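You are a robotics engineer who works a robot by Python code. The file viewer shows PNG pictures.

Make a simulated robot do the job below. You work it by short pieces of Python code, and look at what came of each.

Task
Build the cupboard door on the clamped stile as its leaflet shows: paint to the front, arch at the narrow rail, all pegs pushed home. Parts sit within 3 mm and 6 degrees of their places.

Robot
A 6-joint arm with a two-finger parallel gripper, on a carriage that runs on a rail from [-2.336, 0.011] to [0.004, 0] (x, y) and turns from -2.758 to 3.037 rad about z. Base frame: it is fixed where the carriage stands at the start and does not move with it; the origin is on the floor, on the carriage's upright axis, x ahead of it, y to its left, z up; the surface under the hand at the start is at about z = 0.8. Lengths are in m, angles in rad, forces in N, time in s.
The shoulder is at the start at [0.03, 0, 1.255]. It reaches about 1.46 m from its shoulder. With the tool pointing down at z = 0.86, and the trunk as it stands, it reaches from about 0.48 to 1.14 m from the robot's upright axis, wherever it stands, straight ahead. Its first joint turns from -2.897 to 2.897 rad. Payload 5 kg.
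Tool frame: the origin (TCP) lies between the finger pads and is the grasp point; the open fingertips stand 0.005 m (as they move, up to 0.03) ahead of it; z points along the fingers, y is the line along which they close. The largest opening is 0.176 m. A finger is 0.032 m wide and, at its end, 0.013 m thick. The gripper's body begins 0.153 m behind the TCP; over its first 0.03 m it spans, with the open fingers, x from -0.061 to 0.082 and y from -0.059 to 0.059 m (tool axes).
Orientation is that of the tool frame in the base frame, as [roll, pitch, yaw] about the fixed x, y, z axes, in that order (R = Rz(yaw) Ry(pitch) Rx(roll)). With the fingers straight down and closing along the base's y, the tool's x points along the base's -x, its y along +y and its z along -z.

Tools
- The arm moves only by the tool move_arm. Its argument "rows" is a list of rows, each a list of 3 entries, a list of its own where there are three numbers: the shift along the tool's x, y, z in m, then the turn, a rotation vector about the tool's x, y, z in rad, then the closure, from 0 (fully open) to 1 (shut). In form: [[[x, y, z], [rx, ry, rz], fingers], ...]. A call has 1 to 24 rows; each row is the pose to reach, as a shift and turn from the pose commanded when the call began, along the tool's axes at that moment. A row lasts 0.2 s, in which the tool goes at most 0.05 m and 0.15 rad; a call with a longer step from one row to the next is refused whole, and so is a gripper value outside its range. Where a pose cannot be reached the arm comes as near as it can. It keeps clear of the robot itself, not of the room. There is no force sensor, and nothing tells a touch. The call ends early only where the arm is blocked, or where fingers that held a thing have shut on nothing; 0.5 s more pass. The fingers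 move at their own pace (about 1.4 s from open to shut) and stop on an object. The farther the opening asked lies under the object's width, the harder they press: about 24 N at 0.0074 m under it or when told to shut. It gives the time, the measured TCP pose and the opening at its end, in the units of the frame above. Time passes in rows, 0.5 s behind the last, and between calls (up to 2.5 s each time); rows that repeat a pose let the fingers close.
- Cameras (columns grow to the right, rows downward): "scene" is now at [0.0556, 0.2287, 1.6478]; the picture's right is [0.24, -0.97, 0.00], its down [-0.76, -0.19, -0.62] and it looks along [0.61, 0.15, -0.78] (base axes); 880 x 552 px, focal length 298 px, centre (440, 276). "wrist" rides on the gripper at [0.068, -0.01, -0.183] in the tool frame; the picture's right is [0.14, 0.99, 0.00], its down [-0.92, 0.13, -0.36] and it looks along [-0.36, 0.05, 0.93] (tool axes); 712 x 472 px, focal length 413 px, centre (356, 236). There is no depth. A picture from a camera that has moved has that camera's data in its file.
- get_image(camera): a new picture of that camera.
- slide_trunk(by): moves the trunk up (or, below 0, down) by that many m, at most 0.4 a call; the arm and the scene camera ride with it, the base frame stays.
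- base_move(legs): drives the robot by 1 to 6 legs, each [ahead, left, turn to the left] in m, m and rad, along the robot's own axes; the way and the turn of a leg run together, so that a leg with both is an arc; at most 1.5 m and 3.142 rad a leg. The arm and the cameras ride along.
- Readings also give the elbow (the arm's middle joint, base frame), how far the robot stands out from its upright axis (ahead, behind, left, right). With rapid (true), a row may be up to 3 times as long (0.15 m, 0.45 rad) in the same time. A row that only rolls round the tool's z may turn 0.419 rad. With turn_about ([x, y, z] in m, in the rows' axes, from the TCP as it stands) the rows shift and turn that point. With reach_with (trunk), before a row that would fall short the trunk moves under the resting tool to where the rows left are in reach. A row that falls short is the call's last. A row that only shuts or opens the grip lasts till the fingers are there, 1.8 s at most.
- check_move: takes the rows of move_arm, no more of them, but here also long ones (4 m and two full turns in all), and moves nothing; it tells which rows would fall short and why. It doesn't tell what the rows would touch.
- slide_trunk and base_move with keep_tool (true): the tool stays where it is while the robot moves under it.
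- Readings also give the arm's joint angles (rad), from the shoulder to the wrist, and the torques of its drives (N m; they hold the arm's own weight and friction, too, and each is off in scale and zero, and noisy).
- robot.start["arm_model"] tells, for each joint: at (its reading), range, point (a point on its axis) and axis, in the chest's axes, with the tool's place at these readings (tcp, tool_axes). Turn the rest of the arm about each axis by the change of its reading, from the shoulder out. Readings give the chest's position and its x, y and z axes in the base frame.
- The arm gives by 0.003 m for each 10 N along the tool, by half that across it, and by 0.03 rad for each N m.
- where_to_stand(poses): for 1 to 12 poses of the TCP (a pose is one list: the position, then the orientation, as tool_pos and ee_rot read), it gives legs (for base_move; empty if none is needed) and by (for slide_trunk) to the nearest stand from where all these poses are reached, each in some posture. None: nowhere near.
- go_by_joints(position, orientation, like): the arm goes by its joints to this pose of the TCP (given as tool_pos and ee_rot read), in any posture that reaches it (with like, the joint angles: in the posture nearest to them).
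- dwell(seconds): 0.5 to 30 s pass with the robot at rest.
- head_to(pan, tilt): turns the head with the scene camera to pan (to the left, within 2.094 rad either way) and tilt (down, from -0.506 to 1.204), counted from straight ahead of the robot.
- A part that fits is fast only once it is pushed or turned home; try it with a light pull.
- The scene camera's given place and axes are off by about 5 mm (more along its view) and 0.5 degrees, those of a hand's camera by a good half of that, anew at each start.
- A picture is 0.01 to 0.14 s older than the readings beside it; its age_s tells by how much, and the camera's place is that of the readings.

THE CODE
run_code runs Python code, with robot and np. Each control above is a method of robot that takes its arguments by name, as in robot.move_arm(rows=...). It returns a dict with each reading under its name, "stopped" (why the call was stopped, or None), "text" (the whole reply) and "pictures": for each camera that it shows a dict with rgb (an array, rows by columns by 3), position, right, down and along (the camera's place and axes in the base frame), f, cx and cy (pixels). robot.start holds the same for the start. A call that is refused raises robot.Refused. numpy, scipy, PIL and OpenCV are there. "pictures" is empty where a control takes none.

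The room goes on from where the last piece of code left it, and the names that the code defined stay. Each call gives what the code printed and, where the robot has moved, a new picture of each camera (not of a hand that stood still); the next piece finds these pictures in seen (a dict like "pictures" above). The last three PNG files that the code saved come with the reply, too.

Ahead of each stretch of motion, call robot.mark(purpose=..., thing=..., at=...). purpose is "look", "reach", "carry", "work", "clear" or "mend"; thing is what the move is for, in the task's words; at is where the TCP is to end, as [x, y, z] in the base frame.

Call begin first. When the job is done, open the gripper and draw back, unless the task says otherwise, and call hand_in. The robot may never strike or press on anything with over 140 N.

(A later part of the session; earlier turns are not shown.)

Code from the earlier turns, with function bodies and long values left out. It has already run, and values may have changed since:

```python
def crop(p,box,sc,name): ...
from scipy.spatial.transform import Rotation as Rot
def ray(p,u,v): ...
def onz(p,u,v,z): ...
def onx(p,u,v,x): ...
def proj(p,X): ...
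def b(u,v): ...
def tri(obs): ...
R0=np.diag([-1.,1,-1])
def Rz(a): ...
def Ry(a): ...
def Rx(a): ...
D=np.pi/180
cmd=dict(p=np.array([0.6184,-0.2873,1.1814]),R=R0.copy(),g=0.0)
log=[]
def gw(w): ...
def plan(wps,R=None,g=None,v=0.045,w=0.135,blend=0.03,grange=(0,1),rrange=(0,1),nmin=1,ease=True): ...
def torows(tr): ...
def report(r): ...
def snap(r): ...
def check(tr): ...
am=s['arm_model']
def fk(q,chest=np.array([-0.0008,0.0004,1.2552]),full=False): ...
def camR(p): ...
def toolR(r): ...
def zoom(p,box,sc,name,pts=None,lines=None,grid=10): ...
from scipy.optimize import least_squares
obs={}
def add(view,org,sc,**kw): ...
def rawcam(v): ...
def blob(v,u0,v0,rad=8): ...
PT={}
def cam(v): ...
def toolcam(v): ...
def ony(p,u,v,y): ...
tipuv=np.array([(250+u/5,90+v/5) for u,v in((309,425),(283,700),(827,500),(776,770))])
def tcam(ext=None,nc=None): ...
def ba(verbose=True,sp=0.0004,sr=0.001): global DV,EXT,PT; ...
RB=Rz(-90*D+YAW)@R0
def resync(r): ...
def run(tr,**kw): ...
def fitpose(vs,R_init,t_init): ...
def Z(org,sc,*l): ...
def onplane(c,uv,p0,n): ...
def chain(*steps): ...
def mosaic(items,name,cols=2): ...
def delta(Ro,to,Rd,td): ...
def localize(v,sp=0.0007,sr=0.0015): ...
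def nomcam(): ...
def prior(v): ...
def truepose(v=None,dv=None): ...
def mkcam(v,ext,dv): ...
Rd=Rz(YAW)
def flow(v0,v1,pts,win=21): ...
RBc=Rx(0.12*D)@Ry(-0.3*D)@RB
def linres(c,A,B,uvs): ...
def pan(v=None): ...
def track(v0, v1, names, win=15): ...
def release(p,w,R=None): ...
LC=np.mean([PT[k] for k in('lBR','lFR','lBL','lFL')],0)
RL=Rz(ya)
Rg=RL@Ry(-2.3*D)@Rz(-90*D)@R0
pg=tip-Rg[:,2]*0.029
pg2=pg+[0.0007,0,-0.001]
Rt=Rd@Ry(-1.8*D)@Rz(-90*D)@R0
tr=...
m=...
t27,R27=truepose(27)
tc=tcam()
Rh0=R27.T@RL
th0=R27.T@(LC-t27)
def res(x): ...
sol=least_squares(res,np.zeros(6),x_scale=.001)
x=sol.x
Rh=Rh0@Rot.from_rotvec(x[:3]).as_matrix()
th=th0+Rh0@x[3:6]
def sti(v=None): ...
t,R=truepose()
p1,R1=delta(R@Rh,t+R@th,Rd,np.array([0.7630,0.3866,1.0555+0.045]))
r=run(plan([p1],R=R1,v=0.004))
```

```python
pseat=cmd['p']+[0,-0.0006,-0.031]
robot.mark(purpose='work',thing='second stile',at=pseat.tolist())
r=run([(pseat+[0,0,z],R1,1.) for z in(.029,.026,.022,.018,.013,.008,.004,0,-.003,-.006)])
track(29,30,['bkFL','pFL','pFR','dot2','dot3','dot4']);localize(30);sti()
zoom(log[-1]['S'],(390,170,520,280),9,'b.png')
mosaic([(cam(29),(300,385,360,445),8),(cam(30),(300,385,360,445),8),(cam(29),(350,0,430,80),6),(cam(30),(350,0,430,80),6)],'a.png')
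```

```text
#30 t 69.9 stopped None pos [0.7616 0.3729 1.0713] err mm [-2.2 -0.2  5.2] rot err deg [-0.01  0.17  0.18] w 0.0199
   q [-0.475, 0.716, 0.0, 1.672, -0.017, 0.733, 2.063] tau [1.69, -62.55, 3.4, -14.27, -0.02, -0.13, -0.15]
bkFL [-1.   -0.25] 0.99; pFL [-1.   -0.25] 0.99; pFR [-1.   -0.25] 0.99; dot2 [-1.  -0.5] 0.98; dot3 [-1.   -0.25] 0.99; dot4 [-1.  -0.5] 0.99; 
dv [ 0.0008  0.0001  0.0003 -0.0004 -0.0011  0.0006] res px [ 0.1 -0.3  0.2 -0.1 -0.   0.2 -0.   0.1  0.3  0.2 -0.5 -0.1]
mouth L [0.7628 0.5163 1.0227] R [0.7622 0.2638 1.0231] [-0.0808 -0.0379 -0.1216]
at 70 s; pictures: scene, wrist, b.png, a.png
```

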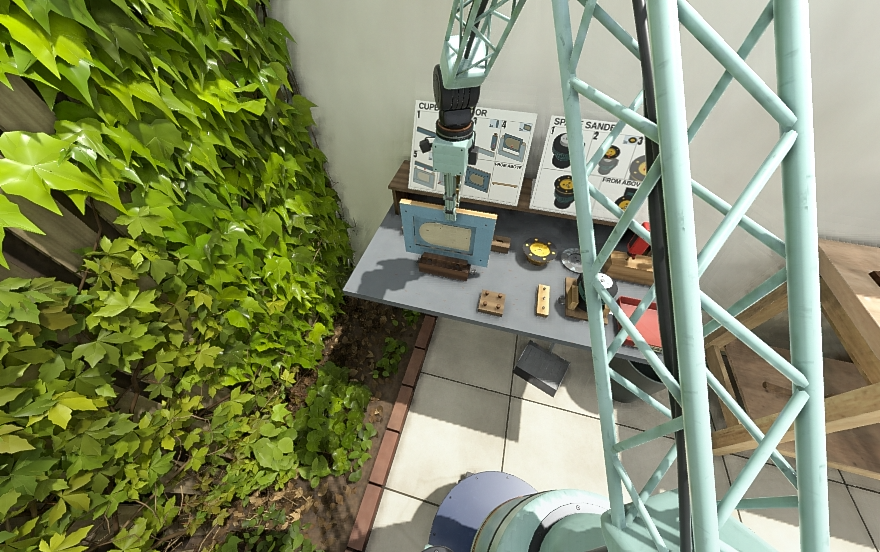

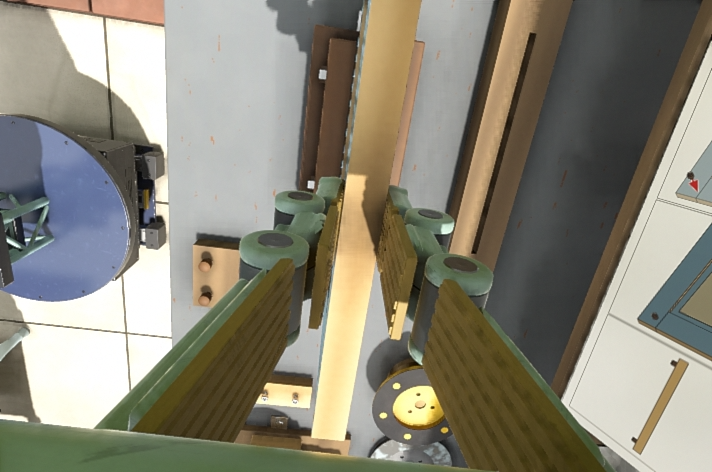

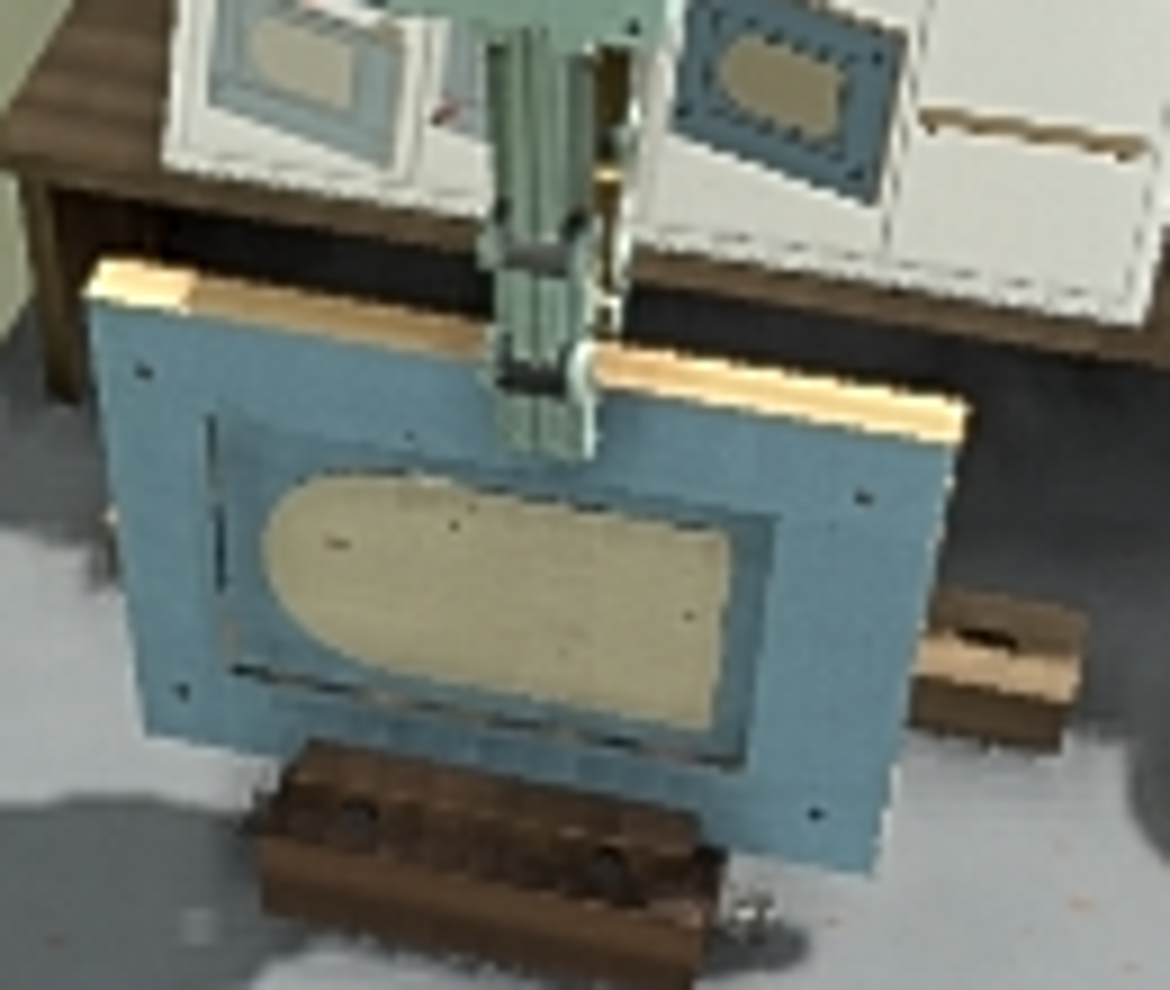

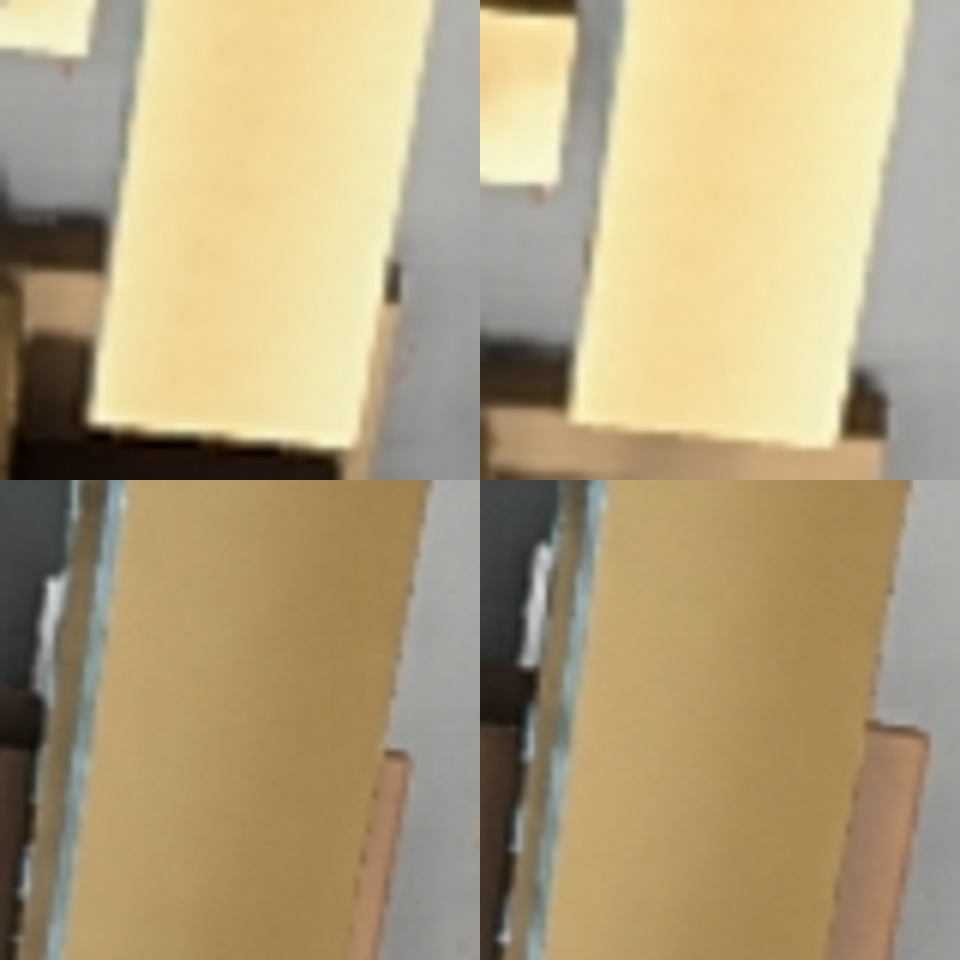

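```python
lo=np.array(am['range'])[:,0]-1e-6;hi=np.array(am['range'])[:,1]+1e-6
def ik(p,R,q0,dz=0):
    ch=np.array([-0.0008,0.0004,1.2552+dz])
    def res(q):
        a,b_=fk(q,ch);return np.r_[a-p,0.3*Rot.from_matrix(b_@R.T).as_rotvec(),1e-4*(q-q0)]
    sol=least_squares(res,np.clip(q0,lo+1e-7,hi-1e-7),bounds=(lo,hi));return sol.x,np.abs(sol.fun[:6]).max()
for al in(0,15,20):
    for n in('pFR','pBL'):
        az=np.arctan2(PT[n][1],PT[n][0]-.03);Rk=Rz(az)@Ry(-al*D)@R0
        print(al,n,*ik(PT[n]-Rk[:,2]*.022,Rk,np.array([-.3,.8,0,2.1,0,-.3,0])))
    for h in([.753,.264,.879],[.754,.517,.879],[.753,.264,1.038],[.754,.517,1.038]):
        Ri=Rx(-90*D)@Ry(-90*D)@Ry(-al*D)@R0
        q,e=ik(np.array(h)-[.035,0,0]-Ri[:,2]*.03,Ri,np.array([-.5,.8,0,2.1,0,-1.3,-1.5]));print('   ',h,q,round(e,4),fk(q,full=True)[2][5])
print(Ri)
mosaic([(cam(20),(0,280,70,350),9),(cam(21),(0,275,90,350),7),(cam(3),(645,190,712,257),9),(cam(27),(300,430,400,472),6)],'a.png')
```

```text
0 pFR [-0.2903  0.8463  0.      2.187  -0.0002  0.1086 -0.0007] 1.9488258443062393e-08
0 pBL [-0.3342  0.8694  0.      2.0617 -0.0001  0.2108 -0.0008] 2.6869661052882665e-08
    [0.753, 0.264, 0.879] [-0.6882  1.4379  0.      2.3005  0.7884 -2.0071 -1.161 ] 0.003 [0.3557 0.2689 0.8822]
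    [0.754, 0.517, 0.879] [-1.0068  1.3548 -0.      1.9519  1.0129 -1.6586 -1.4311] 0.0 [0.356 0.517 0.879]
    [0.753, 0.264, 1.038] [-0.6803  1.1689  0.      2.4967  0.7515 -1.9701 -1.2223] 0.0 [0.355 0.264 1.038]
    [0.754, 0.517, 1.038] [-1.0068  1.0988  0.      2.1124  1.0078 -1.6078 -1.5121] 0.0 [0.356 0.517 1.038]
15 pFR [-0.2901  0.8507 -0.      2.3821 -0.0008 -0.3528 -0.0004] 1.1198946786198817e-08
15 pBL [-0.3341  0.8567  0.      2.2628 -0.0011 -0.2395 -0.    ] 3.336764309302964e-09
    [0.753, 0.264, 0.879] [-0.5402  1.3738 -0.      2.3784  0.3892 -2.0071 -1.3547] 0.0391 [0.3834 0.2128 0.927 ]
    [0.754, 0.517, 0.879] [-0.8946  1.3709  0.      2.0874  0.6572 -1.8244 -1.3795] 0.0 [0.3684 0.423  0.879 ]
    [0.753, 0.264, 1.038] [-0.4988  1.1195  0.      2.5656  0.2988 -2.0071 -1.4189] 0.025 [0.38   0.1915 1.0721]
    [0.754, 0.517, 1.038] [-0.8946  1.1046 -0.      2.2568  0.6444 -1.7473 -1.4395] 0.0 [0.3684 0.423  1.038 ]
20 pFR [-0.29    0.8711  0.      2.441  -0.0008 -0.5194 -0.0005] 2.0474496112163816e-08
20 pBL [-0.334   0.8692 -0.      2.3234 -0.001  -0.3998 -0.0002] 1.0708491138083202e-08
    [0.753, 0.264, 0.879] [-0.4008  1.3523  0.      2.3986  0.0769 -2.0071 -1.5278] 0.0482 [0.4082 0.161  0.9405]
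    [0.754, 0.517, 0.879] [-0.8444  1.3775 -0.      2.1189  0.5226 -1.8812 -1.3966] 0.0 [0.3779 0.3928 0.879 ]
    [0.753, 0.264, 1.038] [-0.3895  1.1111  0.      2.5656  0.0531 -2.0071 -1.544 ] 0.0276 [0.4002 0.1526 1.0755]
    [0.754, 0.517, 1.038] [-0.8444  1.109  -0.      2.291   0.5095 -1.7973 -1.4459] 0.0 [0.3779 0.3928 1.038 ]
[[ 0.342   0.      0.9397]
 [-0.9397  0.      0.342 ]
 [-0.     -1.      0.    ]]
at 70 s; pictures: a.png
```

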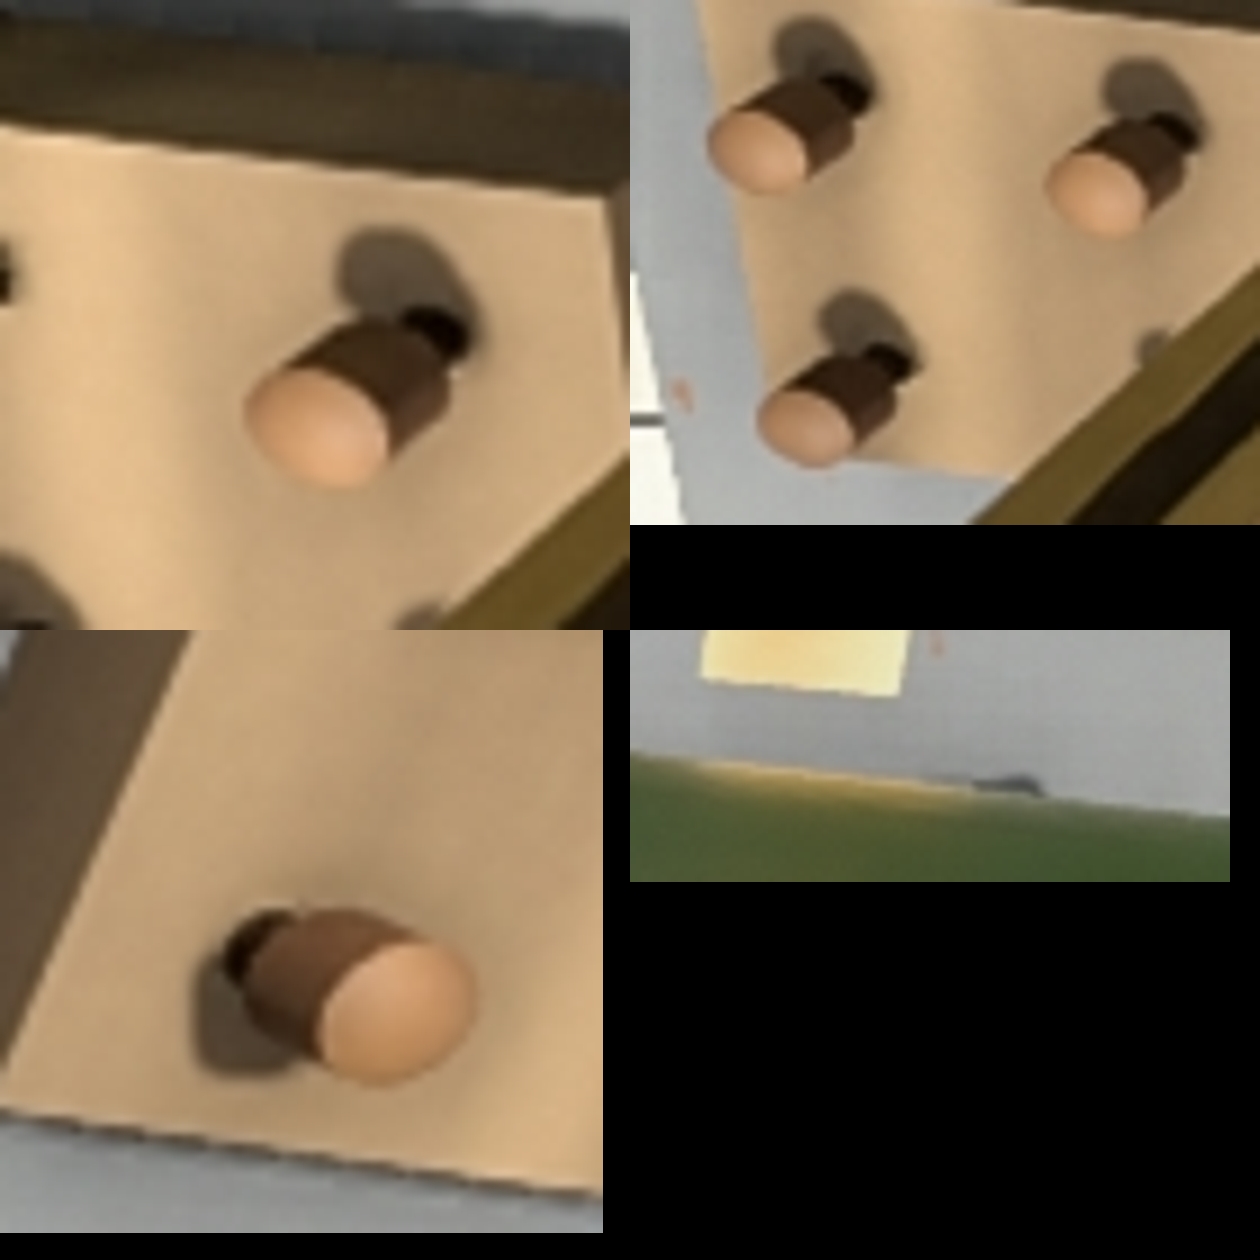

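```python
for uv in Z((0,280),9,(316,428),(378,375),(432,337)): print(onx(cam(20),*uv,PT['pBL'][0]))
for uv in Z((645,190-70),9,(401,1013),(325,972),(266,952)): print(onx(cam(3),*uv,PT['pBL'][0]))
print('dia',np.linalg.norm(np.subtract(*[onz(cam(16),*uv,.8345) for uv in Z((182,142),6.5,(387,271),(475,271))])))
print('hole dia',np.linalg.norm(np.subtract(*[onx(cam(6),*uv,.7527) for uv in Z((165,55),8,(672,519),(809,519))])),onx(cam(6),*obs['hR'][6],.7527),onx(cam(26),527,52,.754))
robot.mark(purpose='clear',thing='second stile',at=[0.762,0.373,1.125])
release(pseat,0.042)
r=run(plan([[0.762,0.373,1.125]],R=RBc,v=0.028))
robot.mark(purpose='reach',thing='peg',at=[0.66,0.2193,0.855])
c0=np.array(r['chest position'])
r=robot.base_move(legs=[[-0.15,0,0]]);print(r['text'])
cmd['p']=cmd['p']+np.array(r['chest position'])-c0;snap(r)
```

```text
[0.6599 0.2197 0.8354]
[0.6599 0.2201 0.8271]
[0.6599 0.2196 0.8197]
[0.6599 0.2191 0.8354]
[0.6599 0.2188 0.8265]
[0.6599 0.2194 0.8198]
dia 0.013141450818779555
hole dia 0.00661993313325738 [0.7527 0.2633 0.8792] [0.754  0.5182 0.8793]
release None 0.0424
#31 t 71.7 stopped None pos [0.7617 0.3735 1.1273] err mm [-0.3  0.5  2.3] rot err deg [ 0.11 -0.14 -0.06] w 0.0424
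   q [-0.471, 0.667, 0.0, 1.63, 0.002, 0.836, 2.046] tau [1.99, -69.85, 3.05, -18.68, -0.32, 0.1, 0.15]
time: 73.3
tool_pos: [0.6123, 0.3728, 1.1255]
ee_rot: [3.134, -0.003, 1.566]
grip_width: 0.0424
joint angles: [-0.471, 0.667, 0.0, 1.632, 0.002, 0.836, 2.046]
joint torques: [1.19, -69.5, 2.58, -17.67, -0.11, 0.29, 0.14]
elbow: [0.2704, 0.1998, 1.7365]
trunk travel left (down, up): [-0.222, 0.128]
robot x, y, heading: [-0.1486, 0.0058, 0.001]
stands out: [0.829, 2.417, 0.462, 0.247]
chest position: [-0.1489, 0.0005, 1.2568]
chest axes: [[1.0, -0.0012, 0.0001], [0.0012, 1.0, 0.0001], [-0.0001, -0.0001, 1.0]]
head pan, tilt: [0.243, 0.897]
#32 t 73.3 stopped None pos [0.6123 0.3728 1.1255] err mm [-0.3 -0.9 -2. ] rot err deg [ 0.05 -0.14 -0.06] w 0.0424
   q [-0.471, 0.667, 0.0, 1.632, 0.002, 0.836, 2.046] tau [1.19, -69.5, 2.58, -17.67, -0.11, 0.29, 0.14]
at 73 s; pictures: scene, wrist
```

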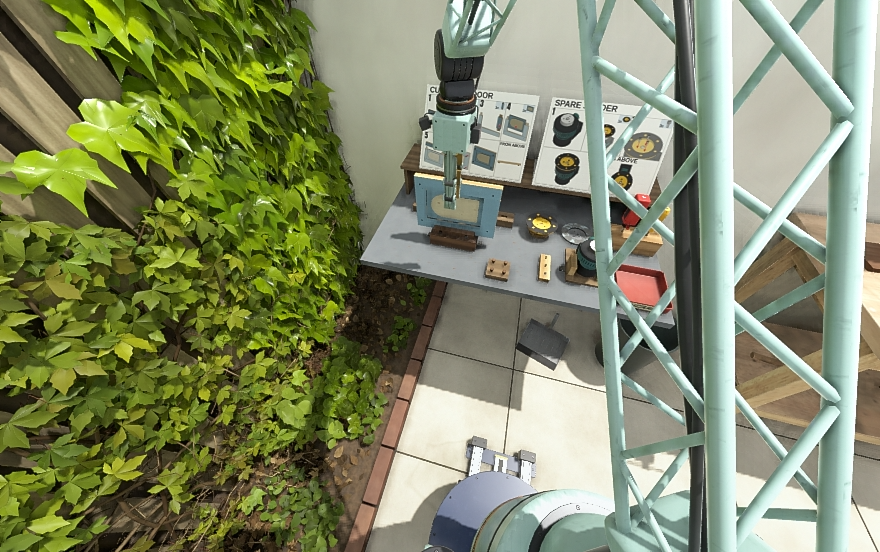

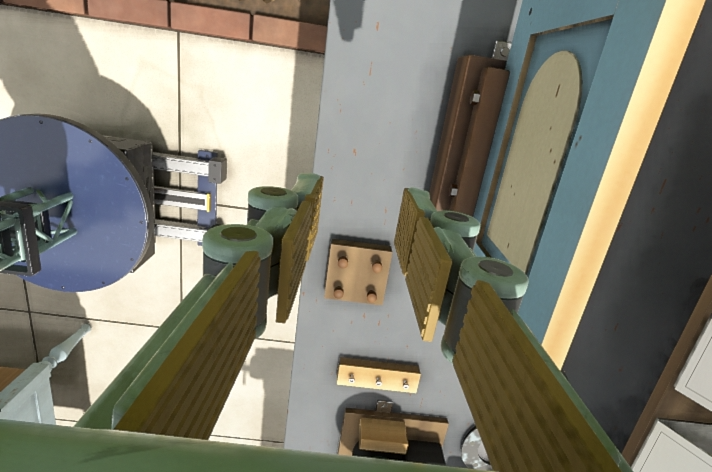

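```python
cmd['p']=np.array([0.612,0.3737,1.125]);CH=np.array([-0.1508,0.0011,1.2552])
print(onx(tcam(),364,183.4,0.0156),onx(tcam(),*tipuv[[0,2]].mean(0),0.0156))
pk=PT['pBL']
r=run(plan([[pk[0]+.001,pk[1],0.93],[pk[0]+.001,pk[1],0.872]],R=RB,g=gw(0.026),v=0.04,blend=0.04))
zoom(cam(len(log)-1),(290,120,440,280),7,'a.png',pts=[PT[k] for k in('pBL','pBR','bkBL','bkBR')])
crop(log[-1]['W'],(0,0,712,472),2,'b.png')
```

```text
[0.0156 0.0003 0.0286] [0.0156 0.0001 0.0304]
#33 t 75.7 stopped None pos [0.6605 0.2193 0.873 ] err mm [-0.4 -0.1  1. ] rot err deg [0.06 0.03 0.06] w 0.0265
   q [-0.274, 0.942, 0.0, 1.717, 0.003, 0.482, 1.845] tau [1.61, -78.44, 3.5, -12.94, -0.39, 0.23, 0.03]
at 76 s; pictures: scene, wrist, a.png, b.png
```

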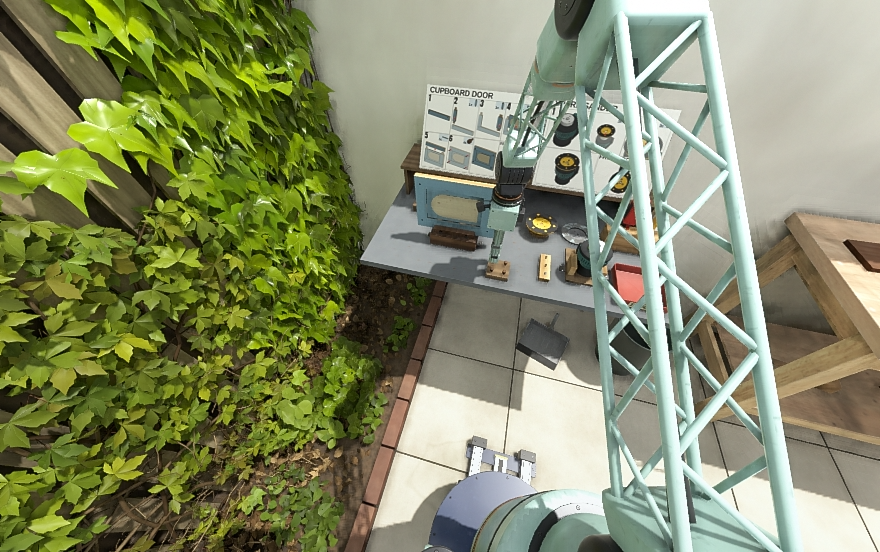

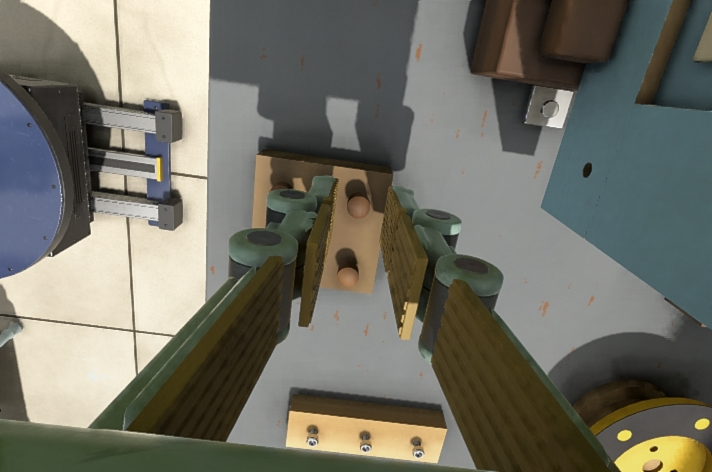

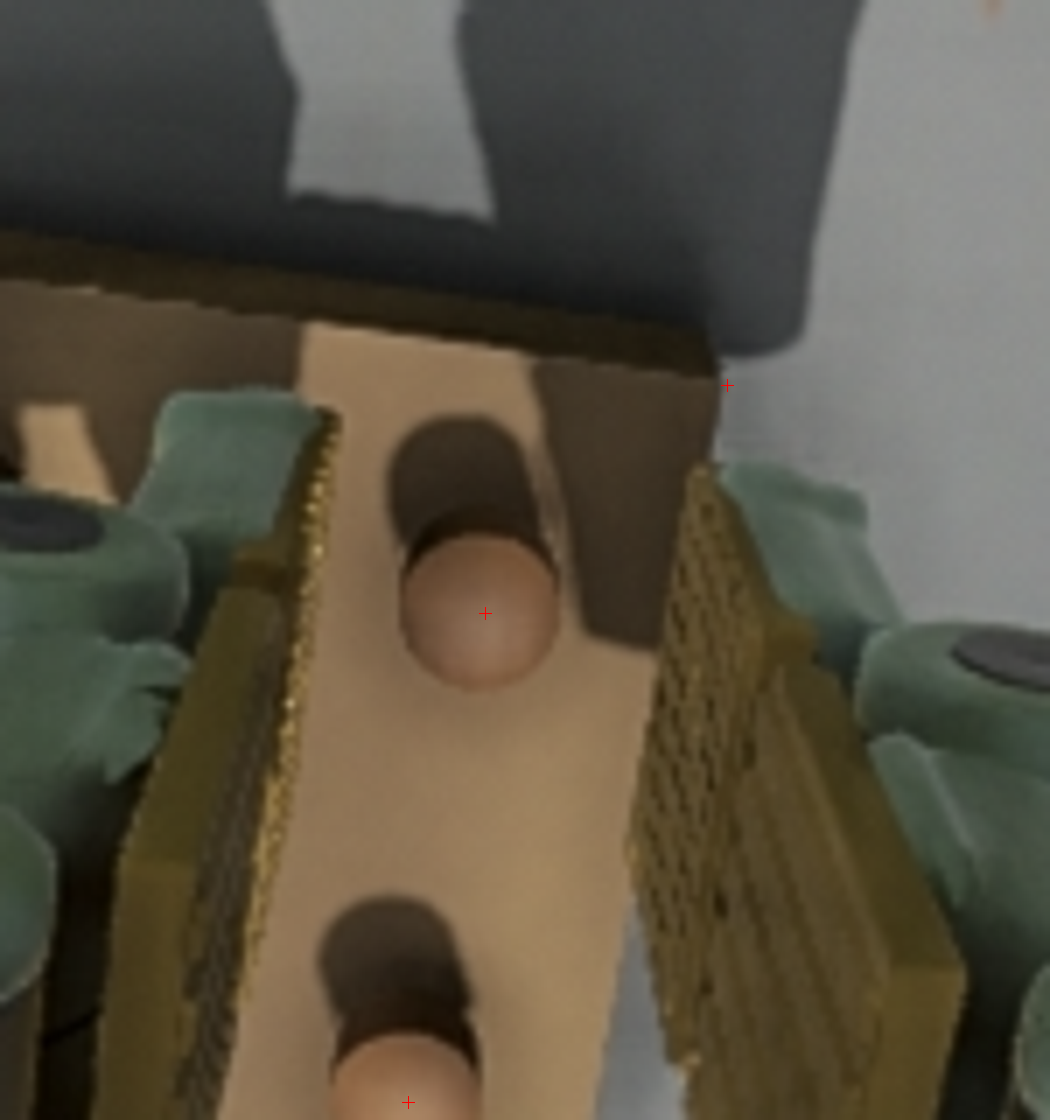

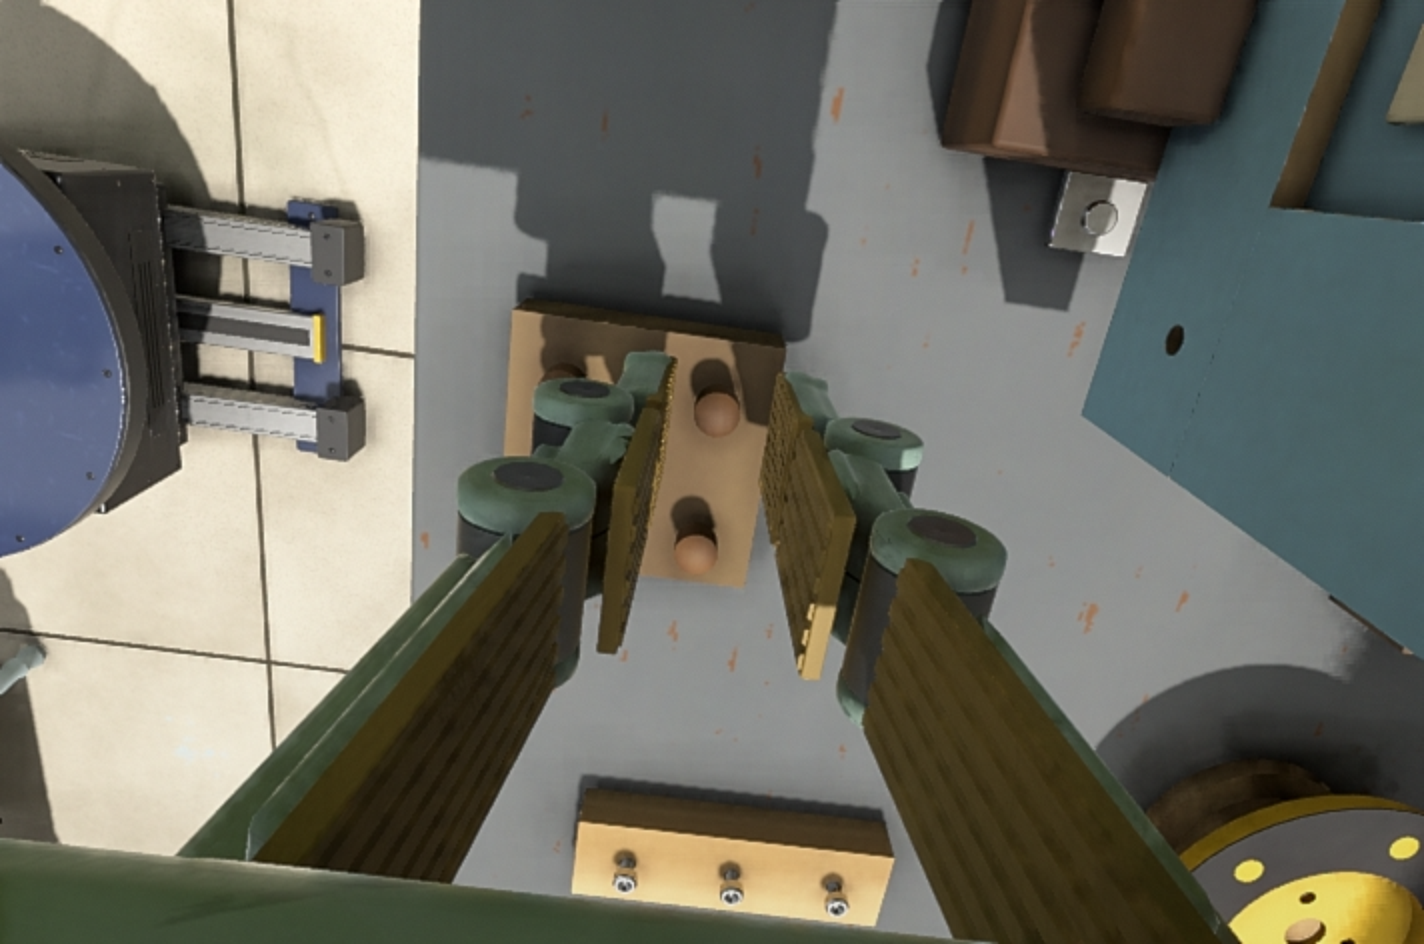

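```python
def dark(v,u0,v0,rad=11):
    im=rawcam(v)['rgb'].astype(float)
    for _ in range(3):
        ui,vi=int(u0),int(v0);a=im[vi-rad:vi+rad+1,ui-rad:ui+rad+1,2];yy,xx=np.mgrid[-rad:rad+1,-rad:rad+1]
        bg=np.percentile(a,70);mn=np.percentile(a,3);m_=np.clip(((bg-a)/(bg-mn)-.25)/.4,0,1)*(xx**2+yy**2<=rad**2)
        u0,v0=ui+.5+(m_*xx).sum()/m_.sum(),vi+.5+(m_*yy).sum()/m_.sum()
    return (u0,v0)
add(33,(290,120),7,pBL=(479,611),bkBL=(721,379));add(33,(0,0),2,pBR=(696,554),bkFL=(513,309),sbFR=(1081,413),bkBR=(744,588))
obs['hR'][33]=dark(33,587,170);obs['dot2'][33]=blob(33,624.5,435.5,11);obs['hL']={26:dark(26,527,52)}
for v in (23,24,25,27,28,29,30):
    for n in obs: obs[n].pop(v,None)
ba(['p','h','bk','sF'],sp=0.0006,sr=0.001)
t,R=truepose();print(t,t-cmd['p'],Rot.from_matrix(R@RB.T).as_rotvec()/D)
def grabpeg(n):
    t,R=truepose();tipw=t+R@[0,0,.029]
    pg=cmd['p']+np.array([PT[n][0],PT[n][1],0.8275])-tipw
    robot.mark(purpose='reach',thing='peg',at=pg.tolist())
    r=run(plan([pg],g=gw(0.02),v=0.007)+[(pg,cmd['R'],1.0)])
    assert 0.010<r['grip_width']<0.015
grabpeg('pBL')
robot.mark(purpose='carry',thing='peg',at=[0.7227,0.2637,0.879])
r=run(plan([cmd['p']+[0,0,0.03]],v=0.008))
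mosaic([(log[-2]['W'],(325,165,395,245),10),(log[-1]['W'],(325,165,395,245),10)],'a.png')
```

```text
ext [-0.0017  0.0011 -0.0008 -0.0007 -0.0038 -0.0039  0.0002  0.0009  0.0001] sd [0.0002 0.0004 0.0007 0.0007 0.0006 0.0008 0.0005 0.001  0.0002] cost 125.18418391839352
21 [ 0.0005  0.0003 -0.0006  0.0002 -0.0006 -0.0002]
22 [ 0.0004 -0.0001  0.0001 -0.0002 -0.0002  0.001 ]
26 [ 0.0009  0.0001 -0.0001  0.0001 -0.0001  0.0003]
33 [ 0.0001 -0.0004 -0.0002  0.0003  0.0002  0.0004]
sFR [0.7525 0.2369 0.894 ] [0.2 0.2 0.7] [0.7, 0.5, 0.2, 0.1, 0.3, 0.1, 0.2, 0.2]
pBR [0.6594 0.1752 0.8345] [0.3 0.3 0.8] [0.1, 0.3, 0.5, 0.1, 0.1, 0.0]
pFR [0.6154 0.1755 0.8344] [0.4 0.3 0.8] [0.2, 0.3, 0.3, 0.2, 0.2]
pBL [0.6597 0.2193 0.8344] [0.3 0.3 0.8] [0.2, 0.2, 0.6, 0.2, 0.3]
pFL [0.6159 0.2197 0.8346] [0.4 0.3 0.9] [0.4, 0.3, 0.3, 0.3, 0.3]
hbR [0.7731 0.2629 0.8799] [1.1 0.9 2.1] [0.1, 0.1]
bkBR [0.6773 0.1573 0.8187] [0.3 0.3 0.8] [0.3, 0.1, 0.3, 0.3, 0.3]
bkFR [0.5974 0.1577 0.8181] [0.4 0.3 0.8] [0.2, 0.2, 0.1, 0.5, 0.1, 0.2]
bkBL [0.6774 0.2371 0.8189] [0.3 0.3 0.8] [0.2, 0.1, 0.5, 0.5, 0.1]
bkFL [0.5979 0.2376 0.8192] [0.4 0.3 0.9] [0.2, 0.5, 0.3, 0.1, 0.1, 0.4]
hR [0.7534 0.2631 0.8786] [0.6 0.3 0.9] [0.2, 0.2, 0.0]
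panR [0.9068 0.28   0.9543] [0.3 0.2 0.8] [0.5, 0.2, 0.3, 0.4]
sFL [0.7544 0.5367 0.895 ] [0.3 0.4 1. ] [0.1, 0.2]
panL [0.9076 0.4922 0.9548] [0.4 0.3 0.9] [0.1, 0.2, 0.1]
[0.6598 0.2198 0.8723] [-0.0012  0.0004  0.0003] [ 0.0951 -0.0185  0.0114]
#34 t 77.4 stopped None pos [0.6608 0.2201 0.8565] err mm [-0.   1.3  0.3] rot err deg [0.06 0.03 0.06] w 0.0132
   q [-0.272, 0.963, 0.0, 1.712, 0.003, 0.466, 1.843] tau [1.43, -77.81, 3.12, -12.78, -0.37, 0.29, 0.11]
#35 t 78.9 stopped None pos [0.6607 0.2204 0.8861] err mm [-0.1  1.6 -0.1] rot err deg [0.06 0.03 0.06] w 0.0132
   q [-0.272, 0.925, 0.0, 1.717, 0.003, 0.499, 1.843] tau [1.25, -77.97, 3.84, -13.55, -0.22, 0.31, 0.14]
at 79 s; pictures: scene, wrist, a.png
```

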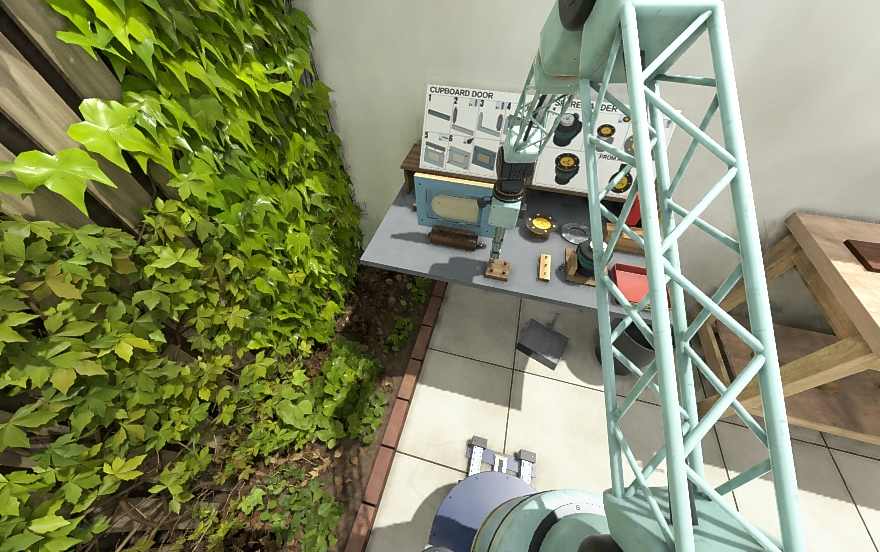

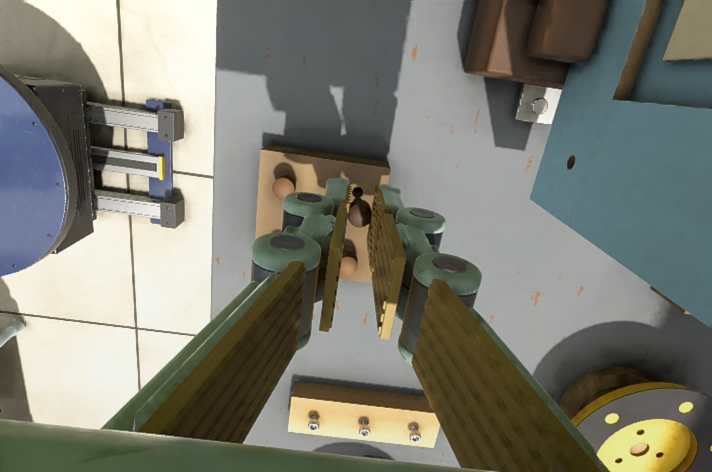

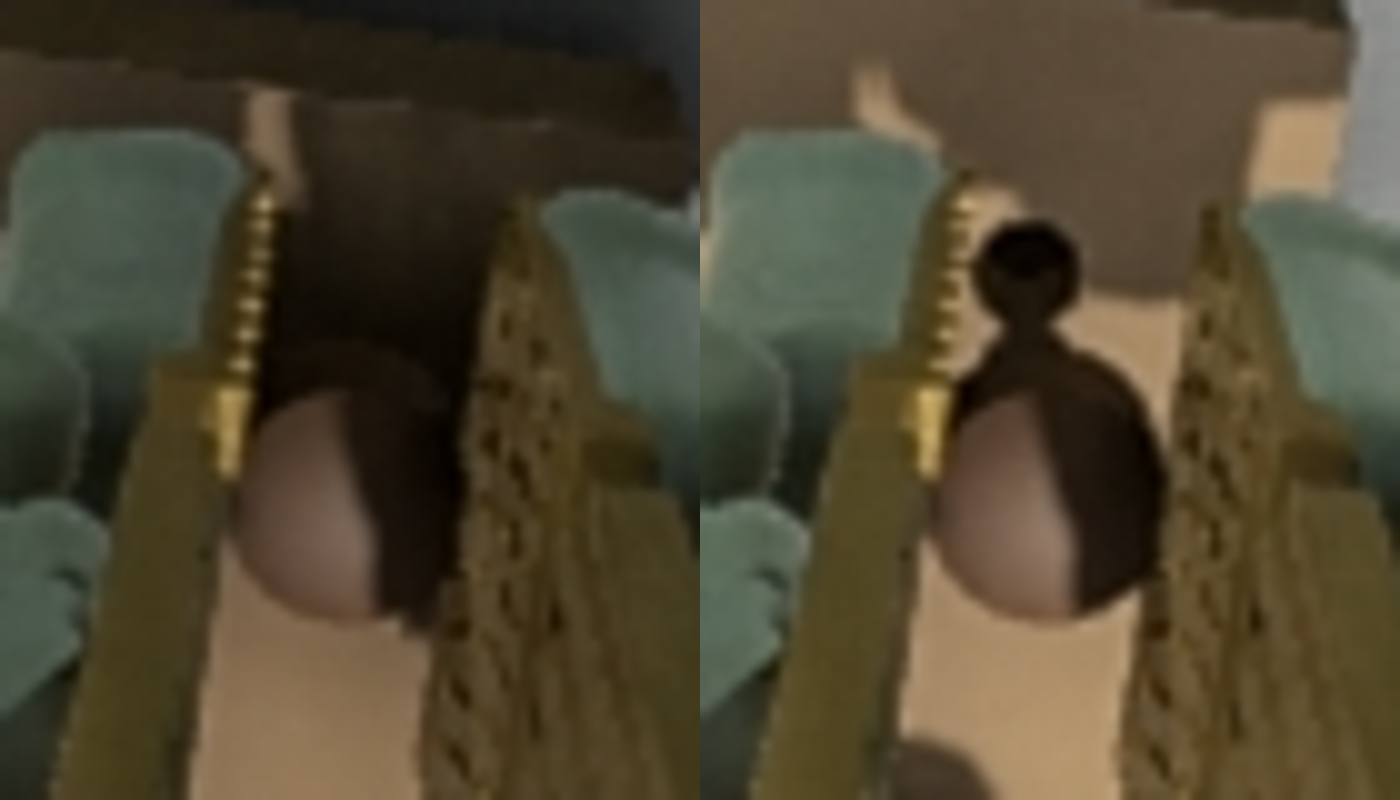

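```python
RI=Rd@Ry(-90*D)@Rz(-90*D)@R0;print(RI)
def ik(p,R,q0):
    def res(q):
        a,b_=fk(q,CH);return np.r_[a-p,0.3*Rot.from_matrix(b_@R.T).as_rotvec(),1e-5*(q-q0)]
    sol=least_squares(res,np.clip(q0,lo+1e-7,hi-1e-7),bounds=(lo,hi));assert np.abs(sol.fun[:6]).max()<1e-4;return sol.x
def swing(wps,R,j6,g=None,w=0.14,v=0.03,blend=0.04,end=0.9,grange=(0,1)):
    qa=ik(cmd['p'],cmd['R'],np.array(log[-1]['r']['joint angles']));qi=qa.copy();qi[5]=j6;qi[4]=0.2
    qb=ik(np.array(wps[-1]),R,qi)
    for n in range(8,60):
        base=plan(wps,g=g,v=v,blend=blend,nmin=n,grange=grange);n=len(base);q=qa.copy();out=[]
        sp=np.ones(n);sp[0]=.5;u=np.cumsum(sp)/sp.sum()
        for (p,_,gg),ui in zip(base,u):
            f=min(1,ui/end);q[4:]=qa[4:]+(qb[4:]-qa[4:])*f
            def res(x):
                q[[0,1,3]]=x;return fk(q,CH)[0]-p
            q[[0,1,3]]=least_squares(res,q[[0,1,3]].copy()).x
            out.append((p,Rot.from_matrix(fk(q,CH)[1]).as_matrix(),gg))
        out[-1]=(out[-1][0],R,out[-1][2])
        Rs=[cmd['R']]+[o[1] for o in out]
        if max(Rot.from_matrix(a@b_.T).magnitude() for a,b_ in zip(Rs[1:],Rs[:-1]))<=w: break
    print('from',qa,'to',qb);return out
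HR=np.array([0.7527,0.2635,0.879])
tr=swing([[0.665,0.2635,0.94],[0.68,0.2635,0.89],[0.691,0.2635,0.879]],RI,-1.5,end=.85)
for p,R,g in tr: print(p,R[:,2])
check(tr)
```

```text
[[ 0.0047  0.      1.    ]
 [ 1.      0.     -0.0047]
 [-0.      1.     -0.    ]]
from [-0.2718  0.9251  0.      1.7156 -0.0001  0.5011  1.8464] to [-0.5039  1.3693  0.      2.0782  0.529  -1.8368  1.7233]
[0.661  0.221  0.8888] [ 0.0481  0.0209 -0.9986]
[0.6614 0.2253 0.8939] [ 0.1447  0.0551 -0.9879]
[0.6618 0.2296 0.8991] [ 0.2406  0.0792 -0.9674]
[0.6622 0.2339 0.9043] [ 0.3344  0.094  -0.9377]
[0.6626 0.2382 0.9095] [ 0.425   0.1006 -0.8996]
[0.6631 0.2425 0.9147] [ 0.5116  0.1005 -0.8533]
[0.6636 0.2471 0.9196] [ 0.5935  0.0954 -0.7991]
[0.6645 0.252  0.9241] [ 0.6702  0.087  -0.7371]
[0.6663 0.2577 0.9269] [ 0.741   0.0769 -0.6671]
[0.6693 0.2622 0.9238] [ 0.804   0.0639 -0.5912]
[0.6717 0.2634 0.9176] [ 0.8592  0.0479 -0.5094]
[0.6737 0.2635 0.9111] [ 0.9076  0.0327 -0.4185]
[0.6758 0.2635 0.9047] [ 0.9485  0.0202 -0.3161]
[0.6781 0.2635 0.8984] [ 0.9797  0.0106 -0.2002]
[0.6807 0.2635 0.8922] [ 0.9977  0.0032 -0.0677]
[0.684  0.2635 0.8863] [ 0.9999 -0.0007 -0.0102]
[0.6886 0.2635 0.8814] [ 1.     -0.0033 -0.0036]
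[0.691  0.2635 0.879 ] [ 1.     -0.0047 -0.    ]
18 rows; every row is in reach
at 79 s; pictures: scene, wrist
```

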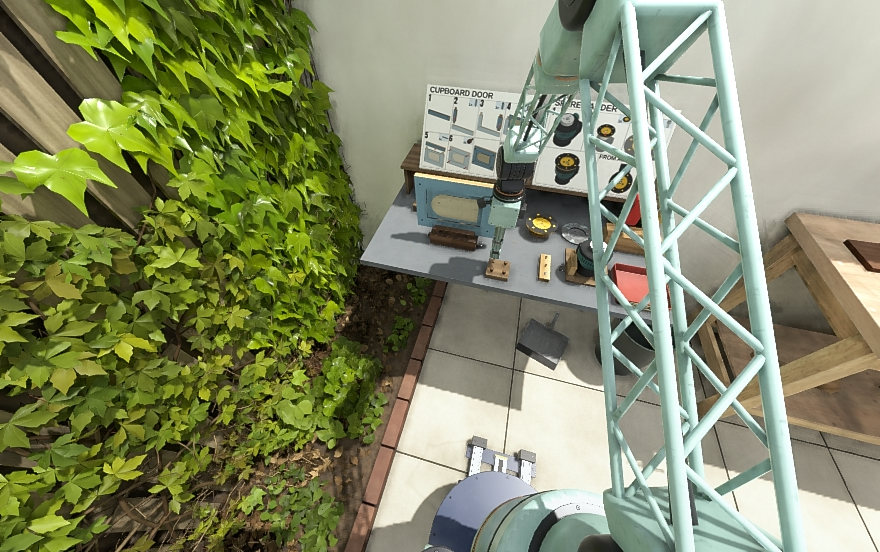

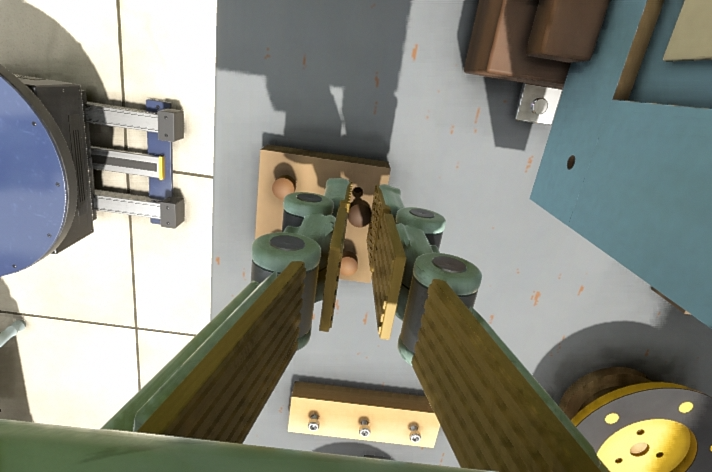

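```python
r=run(tr)
t,R=truepose()
zoom(cam(len(log)-1),(315,155,405,245),11,'a.png',pts=[HR,t+R@[0,0,.05],t+R@[0,0,.022]])
crop(log[-1]['W'],(0,0,712,472),2,'b.png')
```

```text
#36 t 82.7 stopped None pos [0.6909 0.2636 0.8797] err mm [-0.1  0.1  0.7] rot err deg [-0.23 -0.22 -0.06] w 0.0132
   q [-0.508, 1.372, 0.0, 2.077, 0.534, -1.841, 1.723] tau [1.93, -75.83, 2.6, -0.24, 0.32, -3.26, 0.08]
at 83 s; pictures: scene, wrist, a.png, b.png
```

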